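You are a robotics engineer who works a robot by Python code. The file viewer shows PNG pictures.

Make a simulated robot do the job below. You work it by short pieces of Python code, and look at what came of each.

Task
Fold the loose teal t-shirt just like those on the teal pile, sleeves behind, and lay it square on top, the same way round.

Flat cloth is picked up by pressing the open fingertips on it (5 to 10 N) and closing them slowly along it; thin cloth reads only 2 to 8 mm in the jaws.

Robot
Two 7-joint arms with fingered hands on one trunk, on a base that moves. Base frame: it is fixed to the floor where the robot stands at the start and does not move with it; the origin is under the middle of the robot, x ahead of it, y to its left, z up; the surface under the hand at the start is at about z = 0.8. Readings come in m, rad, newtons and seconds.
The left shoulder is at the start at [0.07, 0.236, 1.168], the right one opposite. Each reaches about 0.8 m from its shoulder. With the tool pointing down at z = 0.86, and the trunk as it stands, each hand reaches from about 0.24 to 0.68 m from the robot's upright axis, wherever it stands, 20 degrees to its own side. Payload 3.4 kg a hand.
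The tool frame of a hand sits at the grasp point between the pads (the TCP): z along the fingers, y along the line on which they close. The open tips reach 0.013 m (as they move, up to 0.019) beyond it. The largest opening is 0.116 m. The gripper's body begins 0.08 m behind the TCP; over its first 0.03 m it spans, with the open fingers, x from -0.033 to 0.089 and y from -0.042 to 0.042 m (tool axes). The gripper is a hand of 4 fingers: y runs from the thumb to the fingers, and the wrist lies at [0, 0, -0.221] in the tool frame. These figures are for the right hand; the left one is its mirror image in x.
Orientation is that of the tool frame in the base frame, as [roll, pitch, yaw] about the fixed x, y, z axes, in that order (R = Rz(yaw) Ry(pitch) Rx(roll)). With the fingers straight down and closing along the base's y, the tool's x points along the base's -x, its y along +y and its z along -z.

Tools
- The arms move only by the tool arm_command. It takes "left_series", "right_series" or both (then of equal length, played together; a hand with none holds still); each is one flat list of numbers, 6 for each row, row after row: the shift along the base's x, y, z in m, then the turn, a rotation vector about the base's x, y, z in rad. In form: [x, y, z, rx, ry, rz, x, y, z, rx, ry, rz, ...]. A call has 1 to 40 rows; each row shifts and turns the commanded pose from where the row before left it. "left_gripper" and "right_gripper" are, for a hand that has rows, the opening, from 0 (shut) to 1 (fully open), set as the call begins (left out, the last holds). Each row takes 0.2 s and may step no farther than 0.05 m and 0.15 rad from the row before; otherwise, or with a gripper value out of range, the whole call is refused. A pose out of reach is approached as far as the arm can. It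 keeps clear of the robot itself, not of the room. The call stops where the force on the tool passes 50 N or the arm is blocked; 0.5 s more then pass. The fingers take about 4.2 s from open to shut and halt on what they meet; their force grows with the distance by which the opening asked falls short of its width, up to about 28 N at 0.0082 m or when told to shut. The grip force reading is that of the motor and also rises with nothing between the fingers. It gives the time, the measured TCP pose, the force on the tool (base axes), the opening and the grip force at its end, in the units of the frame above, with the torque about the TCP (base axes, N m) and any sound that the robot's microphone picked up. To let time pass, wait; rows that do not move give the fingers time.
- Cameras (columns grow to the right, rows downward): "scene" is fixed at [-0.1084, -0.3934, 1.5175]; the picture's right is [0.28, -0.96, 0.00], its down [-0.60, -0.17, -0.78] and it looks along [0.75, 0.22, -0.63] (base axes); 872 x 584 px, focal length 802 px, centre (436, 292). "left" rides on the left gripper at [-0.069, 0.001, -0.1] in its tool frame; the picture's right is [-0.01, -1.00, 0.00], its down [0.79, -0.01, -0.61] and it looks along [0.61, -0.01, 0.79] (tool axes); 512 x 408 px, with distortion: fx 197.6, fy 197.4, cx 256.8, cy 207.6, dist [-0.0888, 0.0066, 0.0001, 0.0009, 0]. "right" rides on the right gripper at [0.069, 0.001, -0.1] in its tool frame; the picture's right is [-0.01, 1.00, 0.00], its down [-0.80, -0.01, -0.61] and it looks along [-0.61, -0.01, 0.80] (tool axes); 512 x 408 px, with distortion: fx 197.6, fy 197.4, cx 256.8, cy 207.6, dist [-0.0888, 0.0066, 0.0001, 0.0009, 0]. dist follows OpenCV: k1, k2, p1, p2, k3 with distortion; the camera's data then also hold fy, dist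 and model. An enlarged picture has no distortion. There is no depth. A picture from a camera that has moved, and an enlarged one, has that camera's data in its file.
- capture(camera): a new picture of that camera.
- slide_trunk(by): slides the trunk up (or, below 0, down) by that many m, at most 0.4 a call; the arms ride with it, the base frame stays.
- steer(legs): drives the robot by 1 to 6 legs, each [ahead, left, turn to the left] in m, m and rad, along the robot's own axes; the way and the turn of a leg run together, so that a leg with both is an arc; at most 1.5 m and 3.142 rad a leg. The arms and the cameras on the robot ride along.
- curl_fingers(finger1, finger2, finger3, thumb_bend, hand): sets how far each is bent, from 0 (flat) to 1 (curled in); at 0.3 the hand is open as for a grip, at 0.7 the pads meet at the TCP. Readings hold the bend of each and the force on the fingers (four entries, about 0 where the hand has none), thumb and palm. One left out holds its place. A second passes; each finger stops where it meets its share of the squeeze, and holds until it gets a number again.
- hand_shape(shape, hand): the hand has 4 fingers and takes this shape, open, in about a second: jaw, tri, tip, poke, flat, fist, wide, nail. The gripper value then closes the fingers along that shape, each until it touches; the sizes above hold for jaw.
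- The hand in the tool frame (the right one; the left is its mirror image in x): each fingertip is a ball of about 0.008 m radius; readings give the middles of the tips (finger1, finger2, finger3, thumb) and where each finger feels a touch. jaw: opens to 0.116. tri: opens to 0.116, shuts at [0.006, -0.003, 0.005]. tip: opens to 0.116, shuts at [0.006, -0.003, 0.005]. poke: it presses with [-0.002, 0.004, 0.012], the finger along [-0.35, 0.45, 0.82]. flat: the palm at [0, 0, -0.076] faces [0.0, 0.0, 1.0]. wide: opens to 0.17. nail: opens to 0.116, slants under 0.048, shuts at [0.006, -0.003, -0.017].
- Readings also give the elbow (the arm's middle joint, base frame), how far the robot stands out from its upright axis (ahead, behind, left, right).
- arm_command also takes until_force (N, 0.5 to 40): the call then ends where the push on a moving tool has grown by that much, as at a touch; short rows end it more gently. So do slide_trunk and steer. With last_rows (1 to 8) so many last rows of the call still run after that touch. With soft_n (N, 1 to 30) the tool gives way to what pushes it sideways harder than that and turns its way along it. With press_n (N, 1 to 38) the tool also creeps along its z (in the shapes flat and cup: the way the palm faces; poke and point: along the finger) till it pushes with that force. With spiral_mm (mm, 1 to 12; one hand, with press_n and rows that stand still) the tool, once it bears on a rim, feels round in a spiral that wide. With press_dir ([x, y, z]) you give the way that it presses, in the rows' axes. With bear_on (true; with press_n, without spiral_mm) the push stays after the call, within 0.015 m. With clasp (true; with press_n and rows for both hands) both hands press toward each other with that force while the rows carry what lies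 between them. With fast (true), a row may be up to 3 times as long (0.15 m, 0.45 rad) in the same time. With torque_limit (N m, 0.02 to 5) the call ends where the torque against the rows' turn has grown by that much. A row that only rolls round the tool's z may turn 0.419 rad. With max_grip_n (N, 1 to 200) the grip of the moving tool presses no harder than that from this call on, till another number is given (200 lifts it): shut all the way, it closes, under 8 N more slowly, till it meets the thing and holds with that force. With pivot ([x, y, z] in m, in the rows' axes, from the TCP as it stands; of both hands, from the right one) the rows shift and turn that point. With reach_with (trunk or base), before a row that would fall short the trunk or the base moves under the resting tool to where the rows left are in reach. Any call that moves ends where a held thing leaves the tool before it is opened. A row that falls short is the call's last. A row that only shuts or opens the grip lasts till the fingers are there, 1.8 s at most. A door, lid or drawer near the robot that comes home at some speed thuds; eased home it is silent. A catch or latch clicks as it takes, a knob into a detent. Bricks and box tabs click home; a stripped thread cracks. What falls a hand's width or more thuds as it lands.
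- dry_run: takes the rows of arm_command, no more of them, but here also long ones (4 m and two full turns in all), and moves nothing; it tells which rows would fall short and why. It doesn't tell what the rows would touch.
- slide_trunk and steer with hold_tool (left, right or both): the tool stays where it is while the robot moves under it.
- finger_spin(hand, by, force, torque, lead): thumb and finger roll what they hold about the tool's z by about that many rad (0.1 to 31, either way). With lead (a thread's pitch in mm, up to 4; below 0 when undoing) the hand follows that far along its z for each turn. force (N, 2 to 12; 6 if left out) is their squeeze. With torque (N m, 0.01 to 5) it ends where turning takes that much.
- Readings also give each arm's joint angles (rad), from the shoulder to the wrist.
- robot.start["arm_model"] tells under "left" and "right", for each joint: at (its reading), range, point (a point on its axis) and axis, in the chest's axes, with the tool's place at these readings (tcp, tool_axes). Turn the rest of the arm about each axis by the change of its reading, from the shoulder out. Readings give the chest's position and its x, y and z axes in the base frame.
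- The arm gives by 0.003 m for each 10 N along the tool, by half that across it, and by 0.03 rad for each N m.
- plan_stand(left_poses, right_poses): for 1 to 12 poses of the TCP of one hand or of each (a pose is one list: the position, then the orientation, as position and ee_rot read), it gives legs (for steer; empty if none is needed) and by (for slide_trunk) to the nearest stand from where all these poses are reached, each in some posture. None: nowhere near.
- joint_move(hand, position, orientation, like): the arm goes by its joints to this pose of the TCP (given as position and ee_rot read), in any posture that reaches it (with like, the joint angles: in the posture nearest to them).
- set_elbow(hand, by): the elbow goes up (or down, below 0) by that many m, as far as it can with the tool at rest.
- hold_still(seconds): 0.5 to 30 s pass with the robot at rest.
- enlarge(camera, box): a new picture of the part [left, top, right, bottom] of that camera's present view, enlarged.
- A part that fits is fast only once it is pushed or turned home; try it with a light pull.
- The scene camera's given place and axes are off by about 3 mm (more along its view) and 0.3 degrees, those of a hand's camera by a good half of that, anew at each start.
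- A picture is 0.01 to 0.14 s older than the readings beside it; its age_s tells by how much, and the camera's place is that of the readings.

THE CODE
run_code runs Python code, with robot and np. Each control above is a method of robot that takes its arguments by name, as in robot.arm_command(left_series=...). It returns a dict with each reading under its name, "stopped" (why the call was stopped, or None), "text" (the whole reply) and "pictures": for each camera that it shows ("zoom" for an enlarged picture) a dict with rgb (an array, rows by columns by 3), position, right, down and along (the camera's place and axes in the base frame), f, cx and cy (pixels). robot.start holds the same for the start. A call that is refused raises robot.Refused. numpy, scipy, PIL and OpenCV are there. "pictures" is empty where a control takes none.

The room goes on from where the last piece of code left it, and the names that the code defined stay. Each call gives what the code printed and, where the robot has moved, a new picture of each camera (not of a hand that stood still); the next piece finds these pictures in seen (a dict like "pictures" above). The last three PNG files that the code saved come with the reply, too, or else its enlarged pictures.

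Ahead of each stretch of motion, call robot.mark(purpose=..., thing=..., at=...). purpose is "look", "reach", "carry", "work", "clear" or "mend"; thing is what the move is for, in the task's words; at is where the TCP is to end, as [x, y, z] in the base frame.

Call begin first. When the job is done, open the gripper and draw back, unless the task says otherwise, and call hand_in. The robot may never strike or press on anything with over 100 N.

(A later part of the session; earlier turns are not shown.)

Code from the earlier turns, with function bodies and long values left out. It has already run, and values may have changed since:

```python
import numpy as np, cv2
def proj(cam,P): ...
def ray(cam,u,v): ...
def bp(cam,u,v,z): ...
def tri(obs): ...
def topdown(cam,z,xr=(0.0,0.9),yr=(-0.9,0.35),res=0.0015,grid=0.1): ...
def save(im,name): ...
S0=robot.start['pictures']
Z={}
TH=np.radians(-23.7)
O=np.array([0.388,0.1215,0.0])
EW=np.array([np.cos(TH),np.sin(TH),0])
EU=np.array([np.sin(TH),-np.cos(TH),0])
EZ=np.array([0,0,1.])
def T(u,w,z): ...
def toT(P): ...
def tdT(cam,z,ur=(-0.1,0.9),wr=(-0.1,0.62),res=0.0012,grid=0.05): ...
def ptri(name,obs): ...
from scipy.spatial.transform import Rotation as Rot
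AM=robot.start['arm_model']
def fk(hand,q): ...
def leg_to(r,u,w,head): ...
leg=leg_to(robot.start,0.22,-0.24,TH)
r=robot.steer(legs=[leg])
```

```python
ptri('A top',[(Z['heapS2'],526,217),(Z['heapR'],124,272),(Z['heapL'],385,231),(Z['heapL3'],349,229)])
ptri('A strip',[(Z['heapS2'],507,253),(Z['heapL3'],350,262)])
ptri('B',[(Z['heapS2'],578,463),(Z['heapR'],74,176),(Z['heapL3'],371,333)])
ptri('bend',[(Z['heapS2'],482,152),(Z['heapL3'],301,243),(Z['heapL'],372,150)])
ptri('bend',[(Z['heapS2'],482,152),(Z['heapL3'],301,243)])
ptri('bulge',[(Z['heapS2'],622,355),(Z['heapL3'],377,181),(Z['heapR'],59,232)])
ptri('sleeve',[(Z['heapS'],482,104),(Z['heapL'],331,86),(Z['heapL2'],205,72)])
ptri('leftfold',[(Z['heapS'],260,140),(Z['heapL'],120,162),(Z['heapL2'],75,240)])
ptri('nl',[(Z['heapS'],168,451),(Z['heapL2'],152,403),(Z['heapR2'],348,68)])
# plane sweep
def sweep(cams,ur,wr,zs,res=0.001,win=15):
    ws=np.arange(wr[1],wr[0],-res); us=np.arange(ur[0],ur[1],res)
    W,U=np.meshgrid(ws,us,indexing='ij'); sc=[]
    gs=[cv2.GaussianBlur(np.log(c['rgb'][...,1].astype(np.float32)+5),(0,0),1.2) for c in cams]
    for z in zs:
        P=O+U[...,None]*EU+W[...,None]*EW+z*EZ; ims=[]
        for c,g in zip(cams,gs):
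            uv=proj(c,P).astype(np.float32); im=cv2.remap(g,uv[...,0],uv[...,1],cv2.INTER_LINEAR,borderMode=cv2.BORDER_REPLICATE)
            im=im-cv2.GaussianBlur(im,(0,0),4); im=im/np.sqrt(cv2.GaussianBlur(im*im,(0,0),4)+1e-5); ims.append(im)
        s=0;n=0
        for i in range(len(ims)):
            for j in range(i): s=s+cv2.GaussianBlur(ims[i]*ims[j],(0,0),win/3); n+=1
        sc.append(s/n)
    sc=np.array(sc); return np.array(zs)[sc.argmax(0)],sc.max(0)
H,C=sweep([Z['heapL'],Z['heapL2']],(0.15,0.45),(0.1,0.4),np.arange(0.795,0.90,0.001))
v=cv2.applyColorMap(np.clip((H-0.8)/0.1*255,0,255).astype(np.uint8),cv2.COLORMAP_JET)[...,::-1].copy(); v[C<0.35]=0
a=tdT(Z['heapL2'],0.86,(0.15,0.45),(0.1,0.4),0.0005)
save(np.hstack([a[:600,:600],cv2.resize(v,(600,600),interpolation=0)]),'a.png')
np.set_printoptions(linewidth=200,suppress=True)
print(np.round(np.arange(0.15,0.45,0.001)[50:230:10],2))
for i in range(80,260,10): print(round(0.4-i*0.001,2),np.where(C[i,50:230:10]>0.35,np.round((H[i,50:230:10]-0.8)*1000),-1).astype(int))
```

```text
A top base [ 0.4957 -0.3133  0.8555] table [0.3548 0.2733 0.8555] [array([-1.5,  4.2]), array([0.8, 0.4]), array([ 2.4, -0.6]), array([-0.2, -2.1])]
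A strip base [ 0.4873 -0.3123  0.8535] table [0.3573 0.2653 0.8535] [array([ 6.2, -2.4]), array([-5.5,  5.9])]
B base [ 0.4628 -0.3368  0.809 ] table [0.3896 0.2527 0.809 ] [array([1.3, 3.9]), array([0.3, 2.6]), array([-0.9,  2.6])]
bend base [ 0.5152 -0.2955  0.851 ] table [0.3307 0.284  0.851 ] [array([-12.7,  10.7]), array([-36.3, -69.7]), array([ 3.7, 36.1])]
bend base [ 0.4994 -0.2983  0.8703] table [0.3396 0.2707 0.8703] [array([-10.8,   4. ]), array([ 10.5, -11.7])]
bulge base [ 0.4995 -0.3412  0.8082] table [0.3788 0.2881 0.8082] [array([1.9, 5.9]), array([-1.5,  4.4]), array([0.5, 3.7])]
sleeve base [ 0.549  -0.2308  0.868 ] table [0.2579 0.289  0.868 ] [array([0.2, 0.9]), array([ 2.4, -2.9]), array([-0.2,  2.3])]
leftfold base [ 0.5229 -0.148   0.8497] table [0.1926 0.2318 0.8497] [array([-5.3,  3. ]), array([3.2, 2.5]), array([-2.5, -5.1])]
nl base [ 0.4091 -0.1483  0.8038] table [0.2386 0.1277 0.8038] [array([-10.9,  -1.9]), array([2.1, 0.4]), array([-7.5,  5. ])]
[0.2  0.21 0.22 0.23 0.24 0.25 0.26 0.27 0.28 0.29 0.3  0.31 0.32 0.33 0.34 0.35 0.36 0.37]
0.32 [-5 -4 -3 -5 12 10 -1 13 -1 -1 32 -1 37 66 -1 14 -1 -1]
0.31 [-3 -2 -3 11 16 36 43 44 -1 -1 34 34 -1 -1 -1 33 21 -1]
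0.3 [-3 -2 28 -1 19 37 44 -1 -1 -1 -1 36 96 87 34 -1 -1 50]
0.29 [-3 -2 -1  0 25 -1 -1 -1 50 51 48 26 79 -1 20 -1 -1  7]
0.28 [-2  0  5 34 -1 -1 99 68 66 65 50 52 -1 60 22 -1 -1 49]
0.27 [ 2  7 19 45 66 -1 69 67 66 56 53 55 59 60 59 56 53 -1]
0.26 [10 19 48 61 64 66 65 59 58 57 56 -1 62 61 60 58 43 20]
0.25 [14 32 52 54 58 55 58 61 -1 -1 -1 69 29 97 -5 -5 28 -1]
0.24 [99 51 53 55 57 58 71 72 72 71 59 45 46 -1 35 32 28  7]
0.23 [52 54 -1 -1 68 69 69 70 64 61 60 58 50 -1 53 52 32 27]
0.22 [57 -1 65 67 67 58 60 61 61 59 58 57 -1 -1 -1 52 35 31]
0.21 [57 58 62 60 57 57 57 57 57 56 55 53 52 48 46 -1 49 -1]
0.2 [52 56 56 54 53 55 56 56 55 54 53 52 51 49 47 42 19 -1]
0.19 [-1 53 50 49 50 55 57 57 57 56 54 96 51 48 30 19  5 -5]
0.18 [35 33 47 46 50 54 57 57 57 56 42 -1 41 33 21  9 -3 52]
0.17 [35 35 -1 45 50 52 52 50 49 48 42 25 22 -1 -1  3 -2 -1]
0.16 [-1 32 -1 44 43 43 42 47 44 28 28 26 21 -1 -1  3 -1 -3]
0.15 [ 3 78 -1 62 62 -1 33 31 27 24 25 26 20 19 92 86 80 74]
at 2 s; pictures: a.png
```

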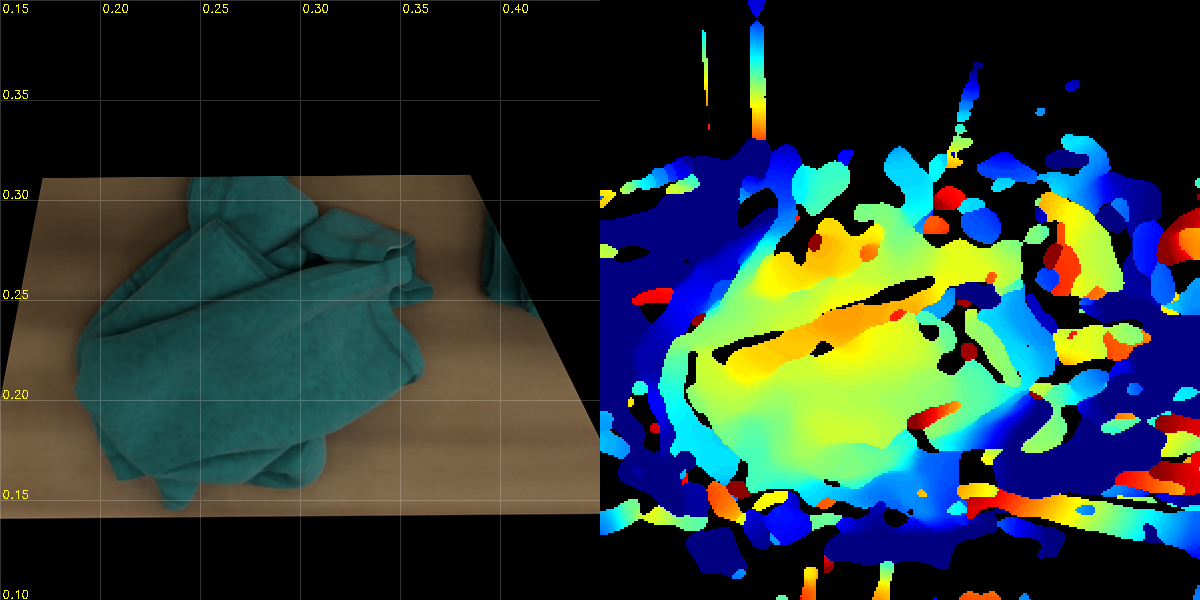

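```python
from scipy.spatial.transform import Slerp
from scipy.interpolate import PchipInterpolator
TB=np.stack([EU,EW,EZ],1)   # table axes in base
def Rm(r,h): return Rot.from_euler('xyz',r[h+'_ee_rot']).as_matrix()
def ori(z,x):
    z=np.array(z,float);z/=np.linalg.norm(z);x=np.array(x,float);x-=z*(x@z);x/=np.linalg.norm(x)
    return TB@np.stack([x,np.cross(z,x),z],1)
def path(r,h,wps,n=None,v=0.035,om=0.12,ease=True):
    # wps: list of (table uvz, R or None); returns absolute samples
    P=[np.array(r[h+'_position'],float)];Rs=[Rm(r,h)]
    for p,R in wps:
        P.append(T(*p)); Rs.append(Rs[-1] if R is None else R)
    P=np.array(P); RR=Rot.from_matrix(np.array(Rs))
    d=np.maximum(np.linalg.norm(np.diff(P,axis=0),axis=1)/v,(RR[1:]*RR[:-1].inv()).magnitude()/om)+1e-3
    s=np.r_[0,np.cumsum(d)]
    if n is None: n=int(np.ceil(s[-1]*(1.15 if ease else 1)))+(1 if ease else 0)
    t=np.linspace(0,1,n+1)
    if ease: t=0.65*t+0.35*(0.5-0.5*np.cos(np.pi*t))
    t=np.clip(t*s[-1],0,s[-1])
    PP=PchipInterpolator(s,P)(t) if len(P)>2 else P[0]+np.outer(t/s[-1],P[1]-P[0])
    return PP,Slerp(s,RR)(t)
def rows(PP,RR):
    return np.hstack([np.diff(PP,axis=0),(RR[1:]*RR[:-1].inv()).as_rotvec()])
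def flat(a): return [float(x) for x in np.asarray(a).ravel()]
def plan(r,L=None,R=None,v=0.035,om=0.12,n=None,ease=True,pad=0):
    d={h:w for h,w in (('left',L),('right',R)) if w}
    if n is None: n=max(len(path(r,h,w,None,v,om,ease)[0])-1 for h,w in d.items())
    while True:
        out={h:rows(*path(r,h,w,n,v,om,ease)) for h,w in d.items()}
        if all(np.linalg.norm(a[:,:3],axis=1).max()<0.0495 and np.linalg.norm(a[:,3:],axis=1).max()<0.149 for a in out.values()): break
        n+=1
    return {h+'_series':flat(np.vstack([a,np.zeros((pad,6))])) for h,a in out.items()}
def show(r):
    print('t',r['t'],'stopped',r['stopped'])
    for h in ['left','right']:
        R=TB.T@Rm(r,h)
        print(h,toT(r[h+'_position']),'x',np.round(R[:,0],2),'z',np.round(R[:,2],2),'F',r[h+'_force'],'w',r[h+'_grip_width'],'gf',r[h+'_finger_force'],'ff',r[h+'_finger forces'],'\n   q',r[h+'_joint angles'],'elbow',toT(r[h+'_elbow']))
    ex=[l for l in r['text'].split('\n') if not l.startswith(('left_','right_','t:','trunk travel','robot x','stands out','chest '))]
    if ex: print(ex)
def go(L=None,R=None,v=0.035,om=0.12,n=None,ease=True,pad=0,**kw):
    global r
    r=robot.arm_command(**plan(r,L,R,v,om,n,ease,pad),**kw); show(r); return r
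def dry(L=None,R=None,**kw):
    p=plan(r,L,R,**kw); print('rows',len(list(p.values())[0])//6, robot.dry_run(**p)['text'])
def zoom(cam,P,half,name=None):
    c=robot.capture(camera=cam)['pictures'][cam]; uv=proj(c,T(*P)); H,W=c['rgb'].shape[:2]
    hw=half; hh=half*H/W
    x0=float(np.clip(uv[0]-hw,0,W-2*hw)); y0=float(np.clip(uv[1]-hh,0,H-2*hh))
    z=robot.enlarge(camera=cam,box=[int(x0),int(y0),int(x0+2*hw),int(y0+2*hh)])['pictures']['zoom']
    if name: Z[name]=z
    return z
tl=np.radians(42); sd=np.array([-0.985,-0.17,0])
zA=sd*np.sin(tl)+np.array([0,0,-np.cos(tl)])
RA=ori(zA,[0.17,-0.985,0])
gA=np.array([0.338,0.244,0.855])
pre=gA-0.085*zA
print(pre)
dry(R=[(pre+[0.05,-0.02,0.06],RA),(pre,RA),(gA,RA)])
```

```text
[0.39402296 0.25366894 0.91816731]
rows 17 right hand would fall short: row 16, 17 (row 16: joint 1, 2 at its end (1 is at the shoulder); short by 0.013 m and 0.0 rad; another posture of the arm reaches the last pose; with reach_with the robot looks for a place from which the rows are in reach)
right fingertips at the last pose, as now bent (base frame): [[0.47, -0.229, 0.896], [0.507, -0.239, 0.896], [0.483, -0.334, 0.807], [0.446, -0.325, 0.808]]
at 2 s; pictures: scene
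```

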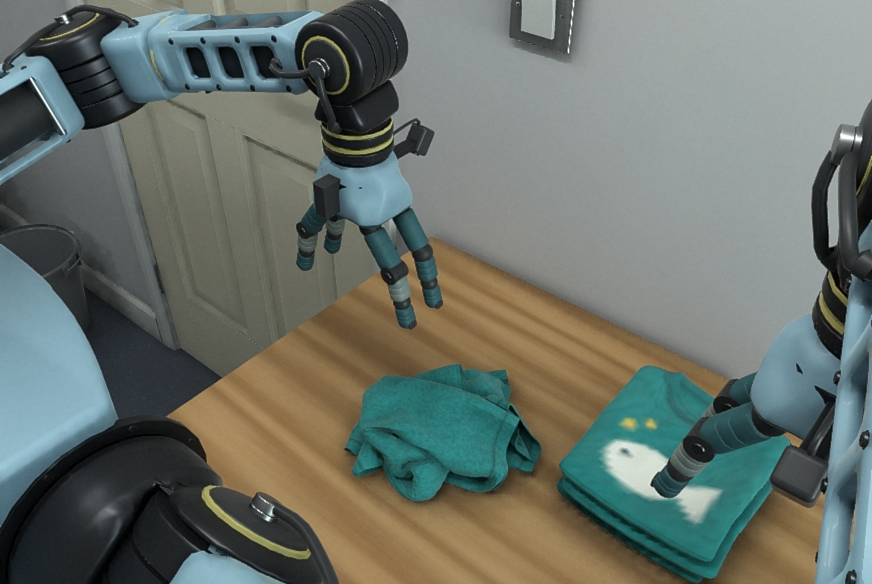

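```python
from scipy.optimize import least_squares
def chest(r): return np.array(r['chest position']),np.array(r['chest axes']).T
def fkb(r,h,q):
    c,A=chest(r); p,R,pts=fk(h,q); return A@p+c,A@R,pts@A.T+c
print(fkb(r,'right',r['right_joint angles'])[0],r['right_position'])
def ik(r,h,p,R,q0,wq=0.02,elz=None):
    lo,hi=np.array(AM[h]['range']).T; P=T(*p)
    def f(q):
        pp,RR,pts=fkb(r,h,q)
        e=[(pp-P)*10,Rot.from_matrix(RR@R.T).as_rotvec()*3,wq*(q-q0)]
        if elz is not None: e.append([(pts[3,2]-elz)*1.0])
        return np.concatenate(e)
    s=least_squares(f,np.clip(q0,lo+0.06,hi-0.06),bounds=(lo+0.05,hi-0.05))
    pp,RR,pts=fkb(r,h,s.x)
    return s.x,np.linalg.norm(pp-P),Rot.from_matrix(RR@R.T).magnitude(),toT(pts[3])
for elz in [1.0,1.1,1.2]:
  for q0 in [np.array([1.5,0.5,-1.2,1.6,-1.2,1.3,0.5]),np.array([1.5,0.5,-1.2,1.6,1.2,-1.3,-2.5])]:
    q,e1,e2,el=ik(r,'right',pre,RA,q0,elz=elz); print(elz,np.round(q,2),round(e1,4),round(e2,3),el)
    q,e1,e2,el=ik(r,'right',gA,RA,q,elz=elz); print('   ',np.round(q,2),round(e1,4),round(e2,3),el)
```

```text
[ 0.19643809 -0.50425703  1.14985983] [0.1977, -0.5069, 1.1481]
1.0 [ 0.67  0.62 -0.42  1.48 -1.62  1.73  1.88] 0.0 0.0 [ 0.607  -0.0083  1.0051]
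    [ 0.66  0.63 -0.67  1.48 -1.6   1.47  1.88] 0.0 0.0 [ 0.6026 -0.0109  0.9986]
1.0 [ 0.66  0.61 -0.41  1.48  1.51 -1.74 -1.26] 0.0 0.0 [ 0.6049 -0.0082  1.0032]
    [ 0.66  0.63 -0.67  1.48  1.55 -1.47 -1.26] 0.0 0.0 [ 0.6025 -0.0109  0.9985]
1.1 [ 1.14  0.94 -1.24  1.48 -1.1   1.32  1.8 ] 0.0 0.0 [ 0.6618 -0.0001  1.1013]
    [ 1.21  0.84 -1.53  1.48 -1.05  1.07  1.78] 0.0 0.0 [0.6417 0.0204 1.0983]
1.1 [ 1.13  0.94 -1.22  1.48  2.03 -1.33 -1.34] 0.0 0.0 [ 0.6614 -0.0003  1.0998]
    [ 1.21  0.84 -1.53  1.48  2.09 -1.07 -1.36] 0.0 0.0 [0.6417 0.0204 1.0982]
1.2 [ 1.8   0.88 -2.17  1.48 -0.56  1.05  1.53] 0.0 0.0 [0.6536 0.0195 1.1959]
    [ 1.79  0.66 -2.39  1.48 -0.31  0.8   1.38] 0.0 0.0 [0.61   0.0559 1.1973]
1.2 [ 1.78  0.89 -2.15  1.48  2.56 -1.06 -1.6 ] 0.0 0.0 [0.6544 0.0189 1.1937]
    [ 1.78  0.67 -2.38  1.48  2.81 -0.81 -1.75] 0.0 0.0 [0.6115 0.0551 1.1953]
at 2 s; pictures: none, as the robot has not moved
```

```python
pre0=gA-0.15*zA+[0,0,0.01]
q,e1,e2,el=ik(r,'right',pre0,RA,np.array([1.14,0.94,-1.24,1.48,-1.1,1.32,1.8]),elz=1.12); print(pre0,np.round(q,2),e1,el)
q0=np.array(r['right_joint angles'])
zs=[toT(fkb(r,'right',q0+(q-q0)*t)[0]) for t in np.linspace(0,1,9)]; print(np.array(zs))
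def eul(R): return [float(a) for a in Rot.from_matrix(R).as_euler('xyz')]
if min(z[2] for z in zs)>0.96:
    robot.mark(purpose='reach',thing='hem corner of the loose teal t-shirt',at=flat(T(*gA)))
    r=robot.joint_move(hand='right',position=flat(T(*pre0)),orientation=eul(RA),like=flat(q)); show(r)
    zoom('right',(0.35,0.255,0.85),60,'A_r')
```

```text
[0.43686405 0.26106283 0.97647172] [ 1.22  0.99 -1.16  1.42 -1.06  1.49  1.79] 3.80621148089193e-06 [ 0.6709 -0.0049  1.1202]
[[0.65   0.0761 1.1499]
 [0.6434 0.0996 1.1237]
 [0.6301 0.1251 1.098 ]
 [0.6101 0.1515 1.0735]
 [0.5837 0.1778 1.0505]
 [0.5518 0.2027 1.0294]
 [0.5156 0.2253 1.0102]
 [0.4766 0.2448 0.9926]
 [0.4369 0.2611 0.9765]]
t 4.4 stopped None
left [0.2347 0.1709 1.0542] x [ 0. -1.  0.] z [-0. -0. -1.] F [0.4, -0.2, 1.7] w 0.1159 gf 0.1 ff [0.0, 0.1, 0.1, 0.0, 0.1, 0.0] 
   q [1.684, 0.246, -1.36, 1.656, -1.438, 1.799, -0.134] elbow [-0.055   0.0992  1.205 ]
right [0.4369 0.2616 0.9761] x [ 0.17 -0.99  0.  ] z [-0.66 -0.11 -0.74] F [0.3, -1.5, 0.4] w 0.1159 gf 0.1 ff [0.0, 0.0, 0.1, 0.0, 0.1, 0.1] 
   q [1.225, 1.004, -1.164, 1.45, -1.054, 1.482, 1.799] elbow [ 0.6731 -0.007   1.121 ]
at 4 s; pictures: scene, right, 022_zoom.png
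```

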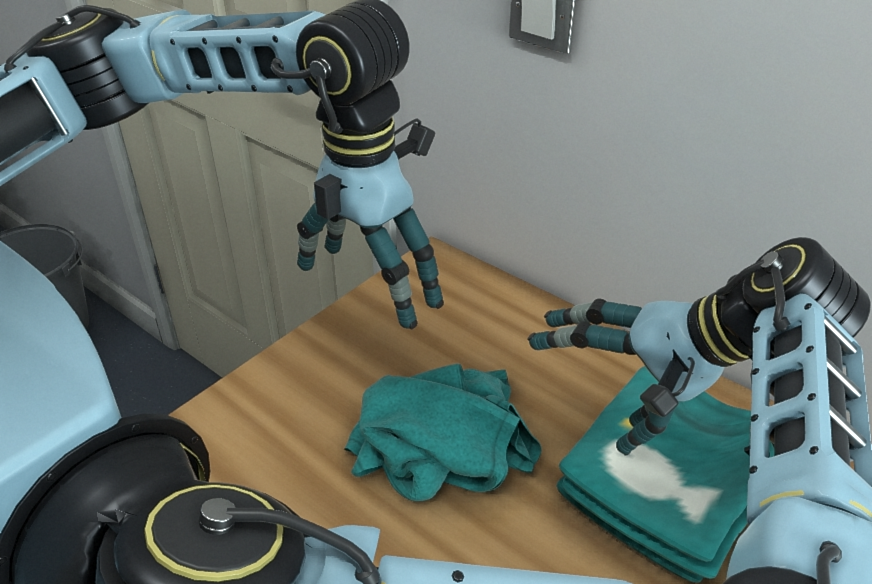

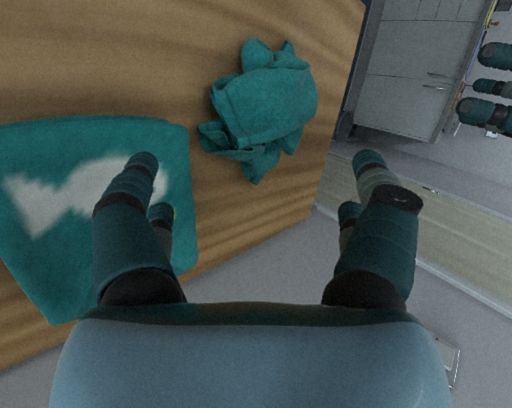

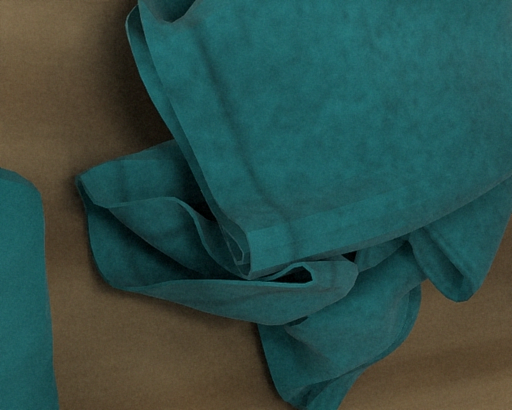

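```python
ptri('A top',[(Z['heapS2'],526,217),(Z['A_r'],251,276),(Z['heapL'],385,231),(Z['heapL3'],349,229)])
ptri('A strip',[(Z['heapS2'],507,253),(Z['A_r'],247,232)])
ptri('bend',[(Z['heapS2'],484,153),(Z['A_r'],312,277)])
ptri('B',[(Z['heapS2'],578,463),(Z['A_r'],76,177),(Z['heapL3'],371,333)])
H,C=sweep([Z['A_r'],Z['heapS2']],(0.15,0.45),(0.1,0.4),np.arange(0.795,0.90,0.001),win=12)
print('    ',np.round(np.arange(0.15,0.45,0.001)[140:230:5]*1000).astype(int))
for i in range(110,220,5): print('%.3f'%(0.4-i*0.001),np.where(C[i,140:230:5]>0.3,np.round((H[i,140:230:5]-0.8)*1000),-1).astype(int))
a=tdT(Z['A_r'],0.85,(0.27,0.42),(0.17,0.32),0.0003,0.01); b=tdT(Z['heapL3'],0.85,(0.27,0.42),(0.17,0.32),0.0003,0.01);c=tdT(Z['heapS2'],0.85,(0.27,0.42),(0.17,0.32),0.0003,0.01)
save(np.hstack([a,b,c]),'a.png')
```

```text
A top base [ 0.4954 -0.3134  0.8549] table [0.3551 0.2731 0.8549] [array([-1.4,  6.8]), array([3. , 3.7]), array([1.2, 0.1]), array([-0.6, -0.6])]
A strip base [ 0.4794 -0.3125  0.859 ] table [0.3606 0.2582 0.859 ] [array([1.7, 5.9]), array([4.3, 2.7])]
bend base [ 0.4968 -0.3022  0.8721] table [0.3442 0.2699 0.8721] [array([1. , 8.6]), array([5.3, 4.4])]
B base [ 0.4626 -0.3367  0.8093] table [0.3895 0.2524 0.8093] [array([0.7, 3.6]), array([2.8, 5.1]), array([-0.8,  3.5])]
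     [290 295 300 305 310 315 320 325 330 335 340 345 350 355 360 365 370 375]
0.290 [ 4 14 16 17 18 20 -1 -1 -1 -1 -1 90 92 94 13 13 14 14]
0.285 [ 5 56 57 18 19 21 11 12 -1 -1 -1 99 94 97 99 71 -1  7]
0.280 [63 -1 62 65 67 68 12 14 -1 -1 -1 99 99 99 -5 39 38 -1]
0.275 [-1 -1 -1  8 68  5  9 15 -1 -1 -1 65 63 -5 -4 39 39 39]
0.270 [-1 -1  7  9 -1  6  9 12 -1 -1 66 66 65 52 -2  0 39 40]
0.265 [-1 -1 -1  9 74 80 83 68 69 69 68 67 67 54 55  2 21 40]
0.260 [-1 -1 31 74 75 78 83 69 70 70 69 -1 27 27 29 30 -1 -1]
0.255 [52 -1 76 77 77 79 -1 -1 -1 66 68 52 26 28 30 31 31 31]
0.250 [52 82 81 80 81 98 72 72 72 66 41 37 23 22 22 -1 -1 86]
0.245 [15 48 35 27 84 31 32 74 72 72 36 36 36 22 22 23 15 15]
0.240 [ 8 36  5 33 28 30 10 11 -1 77 -4 34 35 22 23 24 15 15]
0.235 [86 -1  4 91 92 -1 -1 -1 55 -1 14 35 35 35 29 25 25 25]
0.230 [28 29 -1 55 97 -1 90 22 -1 -1 15 15 35 36 36 25 25 25]
0.225 [29 45 46 -1 83 75  5 59 60 61 15 15 35 36 37 38 25 24]
0.220 [68 46 47 -1 83 -1 -1 -1 -1 62 64 -1 -1 37 38 38 18 19]
0.215 [-1 -1 -1 -1 -1 -1 -1 -1 -1 62 64 -1 -1 -1 38 38 38 18]
0.210 [-1 37 38 38 23 -1 96 37 -1 62 -1 -1 -1 -1 37 38 37 33]
0.205 [-1 -1 93 93 94 95 96 -1 89 83 83 72 -1 -1 35 34 34 17]
0.200 [-1  8 -1 93 70 95 81 97 67 93 73 72 -1 -1 87 32 34 74]
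0.195 [-1 -1 61 61 70 69 69 68 68 -1 -1 91 73 -1 -1 -1 -1 76]
0.190 [-1 -1 -1 -1 -1 68  4 -1 -1 -1 -1 92 92 -1 -1 -1 -1 -1]
0.185 [-1 -1 -1 -1 -1  4  5  6 82 -1 -1 61 -1 -1 -1 -1 -1 -1]
at 4 s; pictures: a.png
```

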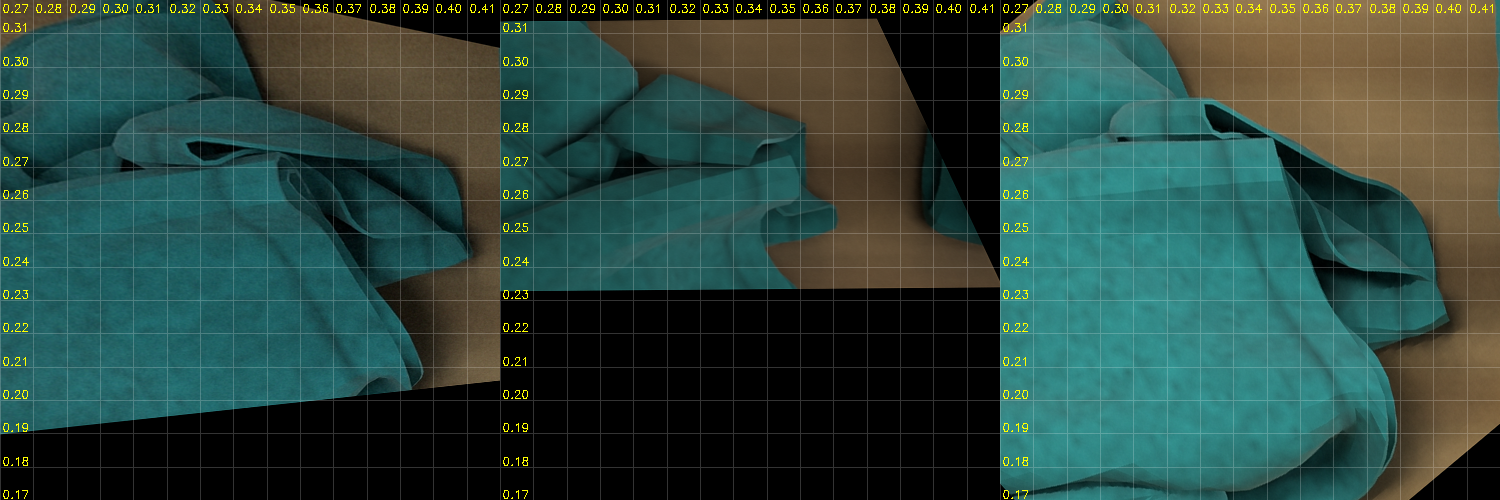

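```python
tl=np.radians(45); sd=np.array([-0.996,0.087,0])
zA=sd*np.sin(tl)+np.array([0,0,-np.cos(tl)])
RA=ori(zA,[-0.087,-0.996,0])
robot.mark(purpose='reach',thing='hem corner of the loose teal t-shirt',at=flat(T(0.327,0.23,0.85)))
go(R=[((0.368,0.226,0.888),RA)],n=10,right_gripper=0.5)
print(r['right_fingertips'])
def tips(r,h): return toT(np.array(r[h+'_fingertips'])@Rm(r,h).T+r[h+'_position'])
print(tips(r,'right'))
zoom('right',(0.36,0.23,0.84),90,'A_r2'); zoom('left',(0.37,0.23,0.85),60,'A_l2'); zoom('scene',(0.37,0.23,0.85),110,'A_s2')
```

```text
t 6.8 stopped None
left [0.2347 0.1709 1.0542] x [ 0. -1.  0.] z [-0. -0. -1.] F [0.5, -0.4, 1.2] w 0.1159 gf 0.1 ff [0.0, 0.0, 0.1, 0.0, 0.1, 0.1] 
   q [1.684, 0.246, -1.36, 1.655, -1.438, 1.799, -0.136] elbow [-0.0541  0.0997  1.205 ]
right [0.3681 0.2253 0.8887] x [-0.09 -1.    0.  ] z [-0.7   0.06 -0.71] F [2.0, -0.7, 0.3] w 0.0577 gf 0.1 ff [0.0, 0.0, 0.1, 0.0, 0.1, 0.1] 
   q [0.993, 1.105, -1.244, 1.805, -1.189, 0.956, 2.072] elbow [ 0.6893 -0.0414  1.095 ]
["right joints allow a turn about the tool's z of: [0.873, -5.061]"]
[[0.0194, 0.0369, 0.0038], [-0.0189, 0.0368, 0.0039], [-0.0186, -0.037, 0.0036], [0.0192, -0.0383, 0.0052]]
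[[0.3377 0.2084 0.9121]
 [0.341  0.2466 0.9119]
 [0.3933 0.2418 0.86  ]
 [0.3898 0.2041 0.858 ]]
at 7 s; pictures: scene, right, 026_zoom.png, 028_zoom.png, 030_zoom.png
```

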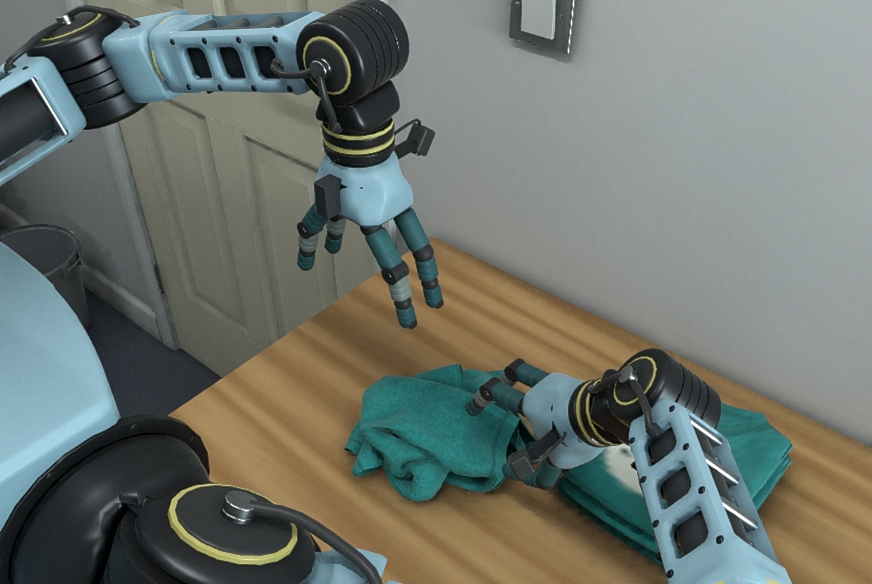

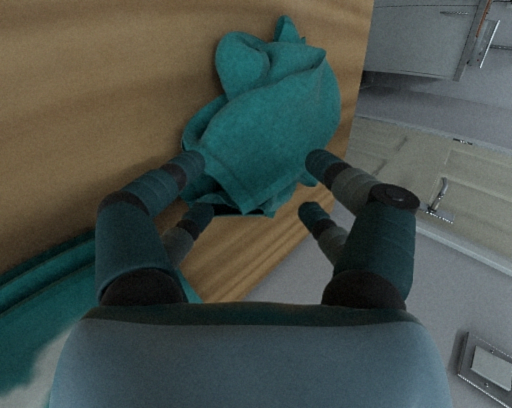

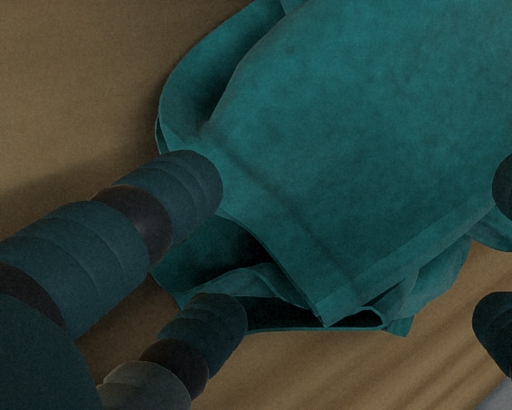

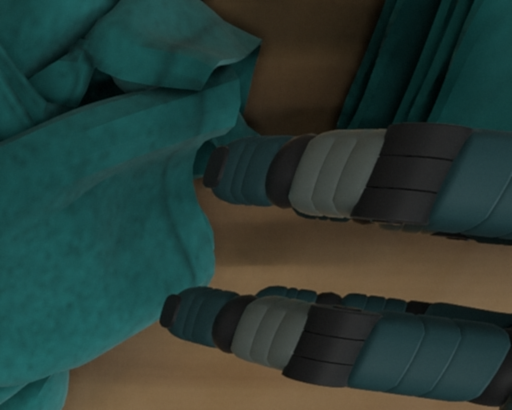

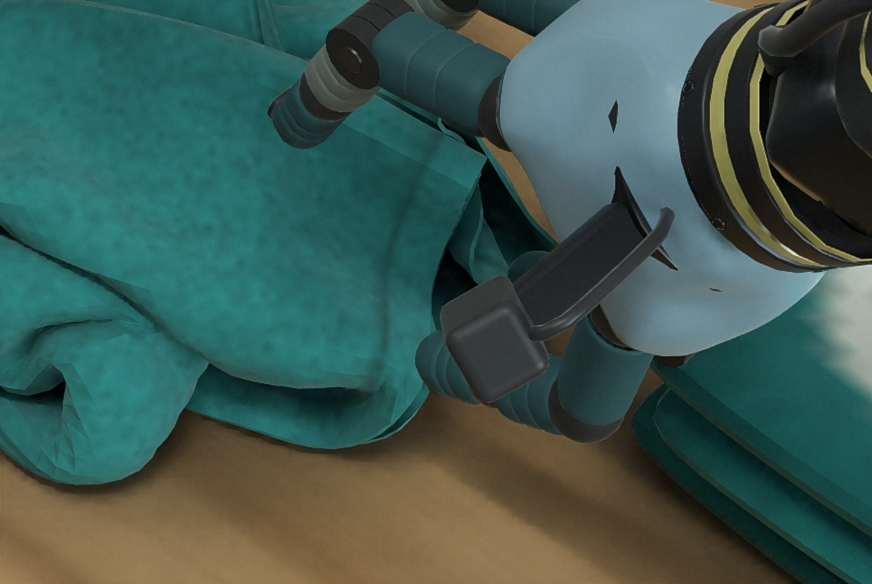

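```python
def curve(c1,pts1,c2,poly2):
    poly2=np.array(poly2,float); s=np.linspace(0,len(poly2)-1,200)
    pp=np.stack([np.interp(s,np.arange(len(poly2)),poly2[:,k]) for k in (0,1)],1)
    for p in pts1:
        best=min((tri([(c1,*p),(c2,*q)]) for q in pp),key=lambda t:np.abs(t[1]).sum())
        print(p,toT(best[0]),best[1])
curve(Z['A_l2'],[(238,125),(222,140),(198,152),(195,185),(203,215),(213,240),(214,275)],Z['A_r'],[(251,276),(247,232),(225,215),(205,185),(185,140),(165,90),(145,35),(138,5)])
ptri('crease',[(Z['A_r2'],205,137),(Z['A_s2'],372,388)])
ptri('knuckle up',[(Z['A_s2'],350,60),(seen['right'],398,196)])
P=tri([(Z['A_s2'],350,60),(seen['right'],398,196)])[0]; print(Rm(r,'right').T@(P-r['right_position']))
ptri('pile corner',[(Z['pileL'],284,272),(Z['pileS2'],63,70)])
```

```text
(238, 125) [0.3588 0.2609 0.8551] [array([-0. ,  0.3]), array([-0.1,  0.3])]
(222, 140) [0.3578 0.2574 0.8467] [array([ 0.1, -0. ]), array([-0. ,  0.1])]
(198, 152) [0.3549 0.2546 0.8336] [array([ 0.2, -0.2]), array([-0. , -0.1])]
(195, 185) [0.3591 0.2447 0.8278] [array([ 0.2, -0.3]), array([ 0. , -0.2])]
(203, 215) [0.3651 0.2351 0.8283] [array([ 0.2, -0.3]), array([ 0. , -0.3])]
(213, 240) [0.3711 0.2267 0.8303] [array([ 0.1, -0. ]), array([-0. ,  0.1])]
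(214, 275) [0.3763 0.2143 0.8284] [array([ 0.2, -0.2]), array([ 0. , -0.2])]
crease base [ 0.4301 -0.2976  0.8291] table [0.3668 0.207  0.8291] [array([2.4, 0. ]), array([1.4, 2. ])]
knuckle up base [ 0.4256 -0.2862  0.956 ] table [0.3582 0.1983 0.956 ] [array([-4. ,  2.3]), array([-0.2,  3. ])]
[ 0.02768504  0.05287266 -0.0423845 ]
pile corner base [ 0.4451 -0.3658  0.853 ] table [0.4232 0.2482 0.853 ] [array([ 0.9, -0.4]), array([-0.8,  0.9])]
at 7 s; pictures: none, as the robot has not moved
```

```python
curve(Z['A_r2'],[(225,275),(250,266),(272,265),(285,280),(300,298)],Z['A_r'],[(80,190),(105,206),(140,200),(178,198),(195,220),(205,250),(240,277),(290,268)])
print()
curve(Z['heapS2'],[(513,252),(519,285),(508,320),(510,358),(545,388)],Z['A_r'],[(80,190),(105,206),(140,200),(178,198),(195,220),(205,250),(240,277),(290,268)])
print()
curve(Z['A_r2'],[(327,326),(318,305),(290,275),(270,250),(245,228),(222,215)],Z['A_l2'],[(240,90),(238,125),(222,140),(198,152),(195,185),(203,215),(213,240),(214,275)])
H,C=sweep([Z['A_r'],Z['A_r2'],Z['heapL3']],(0.15,0.45),(0.1,0.4),np.arange(0.815,0.88,0.001),win=12)
print('    ',np.round(np.arange(0.15,0.45,0.001)[140:220:5]*1000).astype(int))
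for i in range(120,190,5): print('%.3f'%(0.4-i*0.001),np.where(C[i,140:220:5]>0.15,np.round((H[i,140:220:5]-0.8)*1000),-1).astype(int))
zoom('right',(0.352,0.262,0.85),45,'A_r3')
```

```text
(225, 275) [0.3705 0.2552 0.8228] [array([ 0.2, -0. ]), array([-0.1, -0. ])]
(250, 266) [0.3608 0.2569 0.823 ] [array([ 0.1, -0. ]), array([-0.1, -0. ])]
(272, 265) [0.346  0.2699 0.8123] [array([-0., -0.]), array([0., 0.])]
(285, 280) [0.3447 0.2755 0.8174] [array([ 0.1, -0. ]), array([-0.1,  0. ])]
(300, 298) [0.3477 0.2759 0.8301] [array([ 0.2, -0. ]), array([-0.2, -0. ])]

(513, 252) [0.3513 0.2753 0.84  ] [array([0.3, 0.4]), array([0.3, 0.2])]
(519, 285) [0.3564 0.271  0.8355] [array([ 0.1, -0.4]), array([-0.3, -0.1])]
(508, 320) [0.3581 0.2647 0.829 ] [array([0.2, 0.1]), array([0.1, 0.1])]
(510, 358) [0.3656 0.2549 0.8294] [array([ 0.1, -0.2]), array([-0.2, -0. ])]
(545, 388) [0.3767 0.2542 0.8274] [array([ 0.1, -0.2]), array([-0.2, -0. ])]

(327, 326) [0.3564 0.2684 0.856 ] [array([-0. ,  0.2]), array([-0. ,  0.1])]
(318, 305) [0.3574 0.2595 0.8544] [array([-0. ,  0.2]), array([-0.1,  0.1])]
(290, 275) [0.356  0.2557 0.8393] [array([0. , 0.1]), array([0. , 0.1])]
(270, 250) [0.3568 0.2485 0.8317] [array([ 0. , -0.1]), array([ 0.2, -0.1])]
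(245, 228) [0.3626 0.2381 0.8294] [array([0. , 0.1]), array([0. , 0.1])]
(222, 215) [0.3683 0.2312 0.828 ] [array([0., 0.]), array([ 0.1, -0. ])]
     [290 295 300 305 310 315 320 325 330 335 340 345 350 355 360 365]
0.280 [32 51 50 51 52 80 -1 67 68 68 -1 -1 80 36 29 63]
0.275 [33 62 51 51 51 77 48 -1 67 -1 64 57 41 33 18 73]
0.270 [73 62 62 51 51 51 50 77 59 -1 58 58 54 32 18 15]
0.265 [16 62 63 52 52 52 51 77 59 59 58 58 54 55 55 18]
0.260 [16 63 63 63 61 -1 76 58 58 58 58 58 55 55 56 50]
0.255 [32 65 64 -1 63 63 62 58 58 59 40 59 30 28 24 51]
0.250 [15 16 18 68 24 64 63 58 58 40 38 36 29 27 25 53]
0.245 [16 16 72 68 25 25 47 46 41 40 36 35 34 27 27 28]
0.240 [61 62 71 60 28 54 49 49 42 41 35 34 34 27 28 24]
0.235 [20 64 60 60 28 55 49 49 41 75 35 34 34 33 29 24]
0.230 [64 60 59 58 57 56 65 48 49 40 38 34 33 33 31 29]
0.225 [58 59 59 58 58 23 66 66 50 42 40 32 32 32 32 32]
0.220 [58 58 59 59 59 23 66 66 44 44 39 31 31 31 31 35]
0.215 [59 58 58 58 41 53 23 22 45 45 37 -1 -1 28 36 35]
at 7 s; pictures: 033_zoom.png
```

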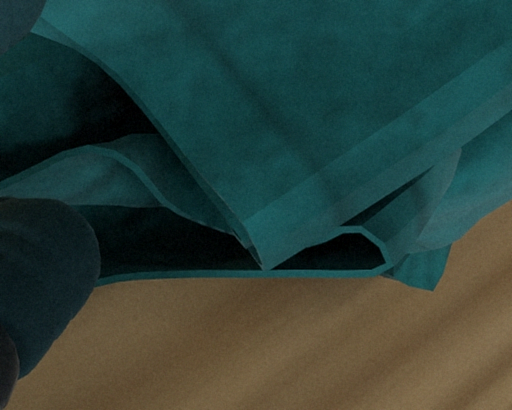

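```python
robot.mark(purpose='reach',thing='hem corner of the loose teal t-shirt',at=flat(T(0.335,0.2425,0.862)))
go(R=[((0.360,0.239,0.882),None),((0.350,0.2425,0.867),None),((0.344,0.2425,0.8625),None),((0.335,0.2425,0.862),None)],n=9,right_gripper=0.35)
print(tips(r,'right'))
zoom('right',(0.34,0.25,0.855),70,'A_r4'); zoom('left',(0.35,0.26,0.85),45,'A_l4')
```

```text
t 9.1 stopped None
left [0.2346 0.171  1.0542] x [ 0. -1.  0.] z [-0. -0. -1.] F [0.3, 0.5, 0.5] w 0.1159 gf 0.0 ff [0.0, 0.0, 0.0, 0.0, 0.1, 0.1] 
   q [1.684, 0.246, -1.36, 1.655, -1.438, 1.799, -0.136] elbow [-0.0541  0.0997  1.205 ]
right [0.3352 0.2426 0.8616] x [-0.09 -1.    0.  ] z [-0.7   0.06 -0.71] F [1.6, -0.7, 0.8] w 0.04 gf 0.2 ff [0.0, 0.0, 0.0, 0.1, 0.0, 0.0] 
   q [0.986, 0.963, -1.281, 1.702, -1.255, 0.915, 2.093] elbow [ 0.6664 -0.0166  1.076 ]
["right joints allow a turn about the tool's z of: [0.873, -5.061]"]
[[0.3105 0.2255 0.8777]
 [0.3139 0.2634 0.8782]
 [0.3535 0.2605 0.8372]
 [0.3496 0.2227 0.8382]]
at 9 s; pictures: scene, right, 036_zoom.png, 038_zoom.png
```

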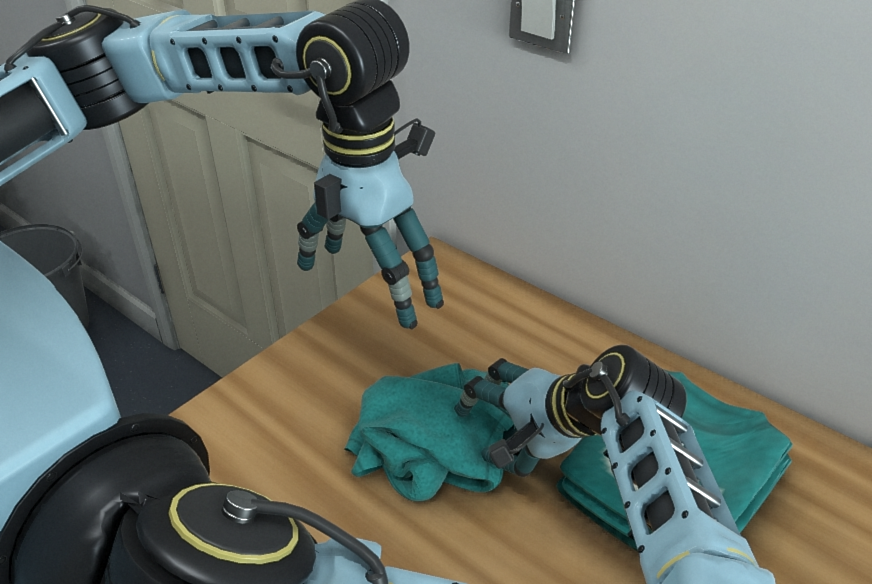

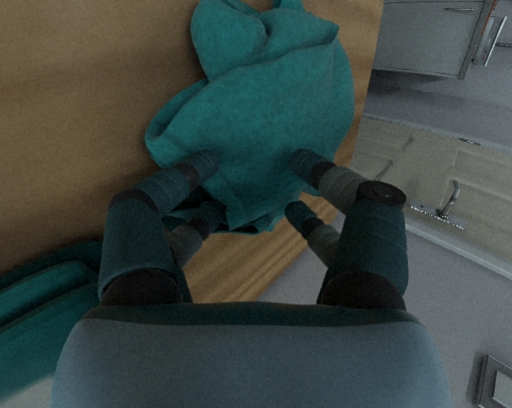

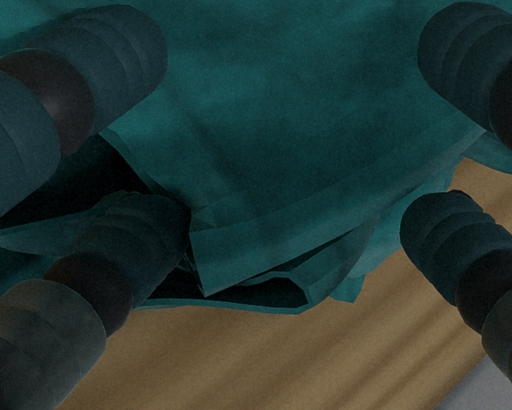

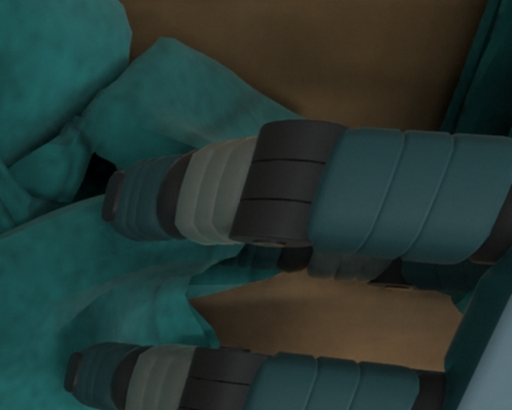

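```python
def still(h,n,**kw):
    global r
    hs=[h] if isinstance(h,str) else h
    r=robot.arm_command(**{k+'_series':[0.0]*(6*n) for k in hs},**kw); show(r); return r
still('right',2,right_gripper=0.0)
zoom('right',(0.335,0.25,0.86),70,'A_r5')
```

```text
t 10.2 stopped None
left [0.2347 0.1709 1.0542] x [ 0. -1.  0.] z [-0. -0. -1.] F [0.3, 0.9, 0.4] w 0.1159 gf 0.1 ff [0.0, 0.0, 0.0, 0.0, 0.0, 0.1] 
   q [1.684, 0.246, -1.36, 1.655, -1.438, 1.799, -0.136] elbow [-0.0541  0.0997  1.205 ]
right [0.3351 0.2425 0.8619] x [-0.09 -1.    0.  ] z [-0.7   0.06 -0.71] F [1.3, -0.4, 0.7] w 0.0124 gf 0.0 ff [0.0, 0.0, 0.0, 0.1, 0.0, 0.0] 
   q [0.988, 0.963, -1.281, 1.702, -1.255, 0.915, 2.093] elbow [ 0.6664 -0.0166  1.076 ]
["right joints allow a turn about the tool's z of: [0.873, -5.061]"]
at 10 s; pictures: scene, right, 042_zoom.png
```

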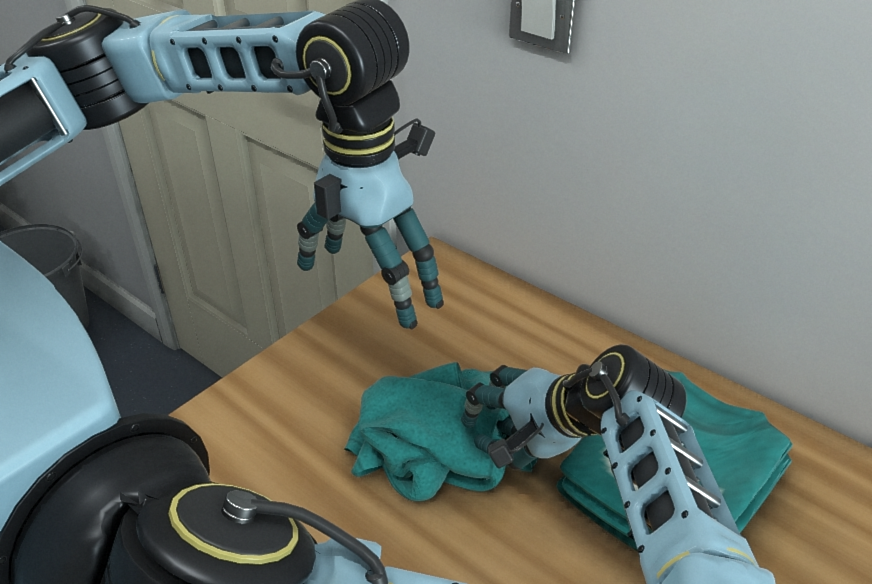

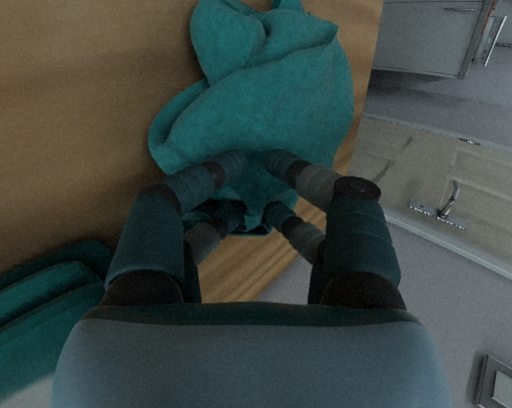

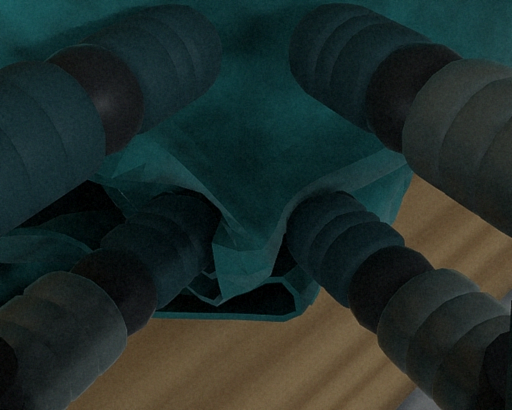

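```python
still('right',3)
robot.mark(purpose='work',thing='loose teal t-shirt: lift it by a hem corner to open it out',at=flat(T(0.335,0.225,0.93)))
go(R=[((0.335,0.225,0.93),None)],v=0.02)
zoom('right',(0.335,0.24,0.9),110,'A_r6'); zoom('scene',(0.32,0.24,0.87),130)
```

```text
t 13.0 stopped None
left [0.2347 0.1709 1.0542] x [ 0. -1.  0.] z [-0. -0. -1.] F [-0.2, 0.9, 0.6] w 0.1159 gf 0.0 ff [0.0, 0.0, 0.0, 0.1, 0.1, 0.0] 
   q [1.684, 0.246, -1.36, 1.655, -1.438, 1.799, -0.136] elbow [-0.0541  0.0997  1.205 ]
right [0.3351 0.2425 0.8619] x [-0.09 -1.    0.  ] z [-0.7   0.06 -0.71] F [1.4, -0.4, 0.5] w 0.0 gf 28.2 ff [0.0, 0.1, 0.0, 0.1, 0.0, 0.0] 
   q [0.988, 0.963, -1.281, 1.702, -1.255, 0.915, 2.093] elbow [ 0.666  -0.0156  1.076 ]
["right joints allow a turn about the tool's z of: [0.873, -5.061]"]
t 14.7 stopped None
left [0.2346 0.171  1.0542] x [ 0. -1.  0.] z [-0. -0. -1.] F [-0.1, 0.5, -0.2] w 0.1159 gf 0.1 ff [0.1, 0.0, 0.1, 0.0, 0.0, 0.0] 
   q [1.684, 0.246, -1.36, 1.655, -1.438, 1.799, -0.136] elbow [-0.0541  0.0997  1.205 ]
right [0.3346 0.2249 0.9293] x [-0.09 -1.    0.  ] z [-0.7   0.06 -0.71] F [1.1, -0.2, -0.4] w 0.0 gf 28.2 ff [0.0, 0.0, 0.0, 0.0, 0.1, 0.0] 
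   q [1.077, 1.059, -1.23, 1.876, -1.243, 0.984, 2.248] elbow [ 0.6819 -0.0272  1.102 ]
["right joints allow a turn about the tool's z of: [0.698, -5.236]"]
at 15 s; pictures: scene, right, 047_zoom.png, 049_zoom.png
```

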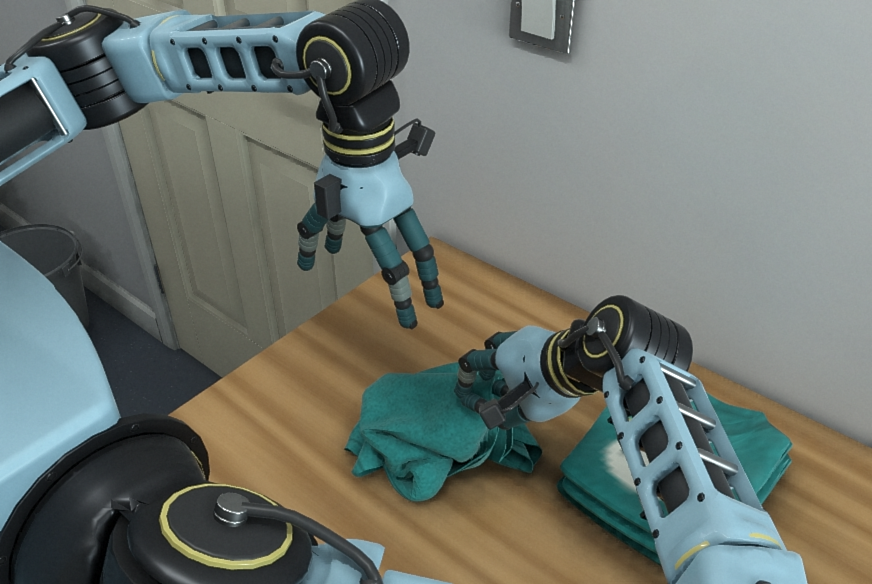

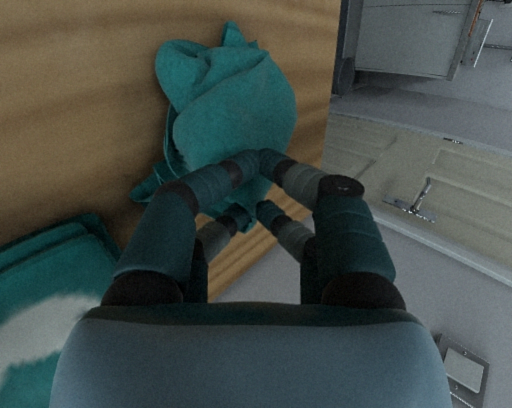

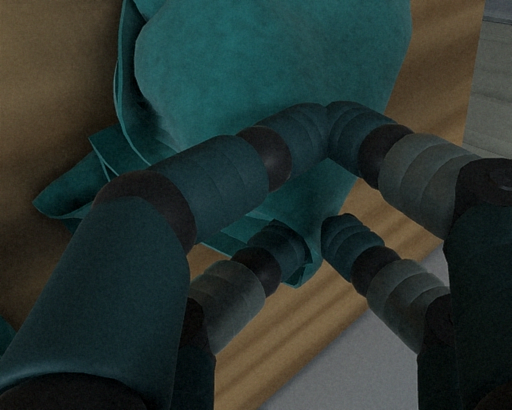

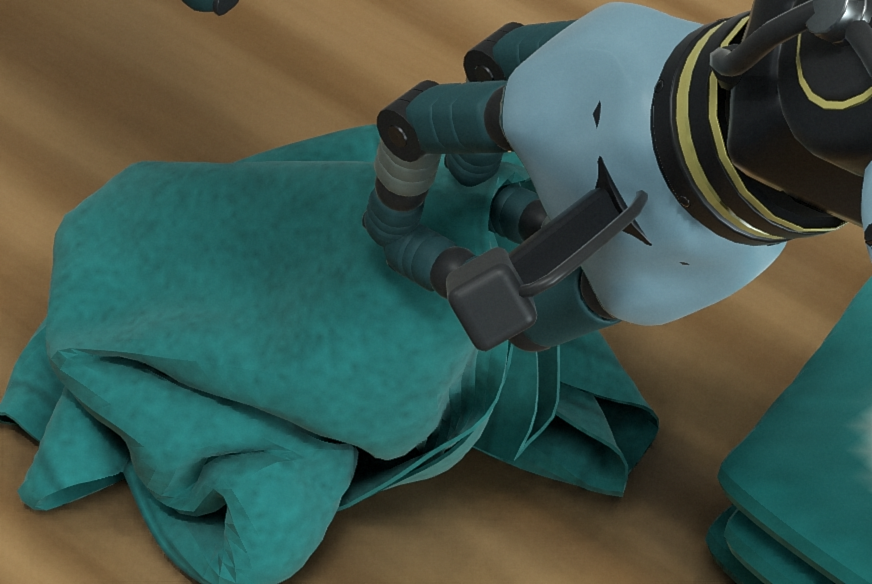

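```python
zoom('left',(0.33,0.24,0.88),100,'A_l6')
```

```text
at 17 s; pictures: 052_zoom.png
```

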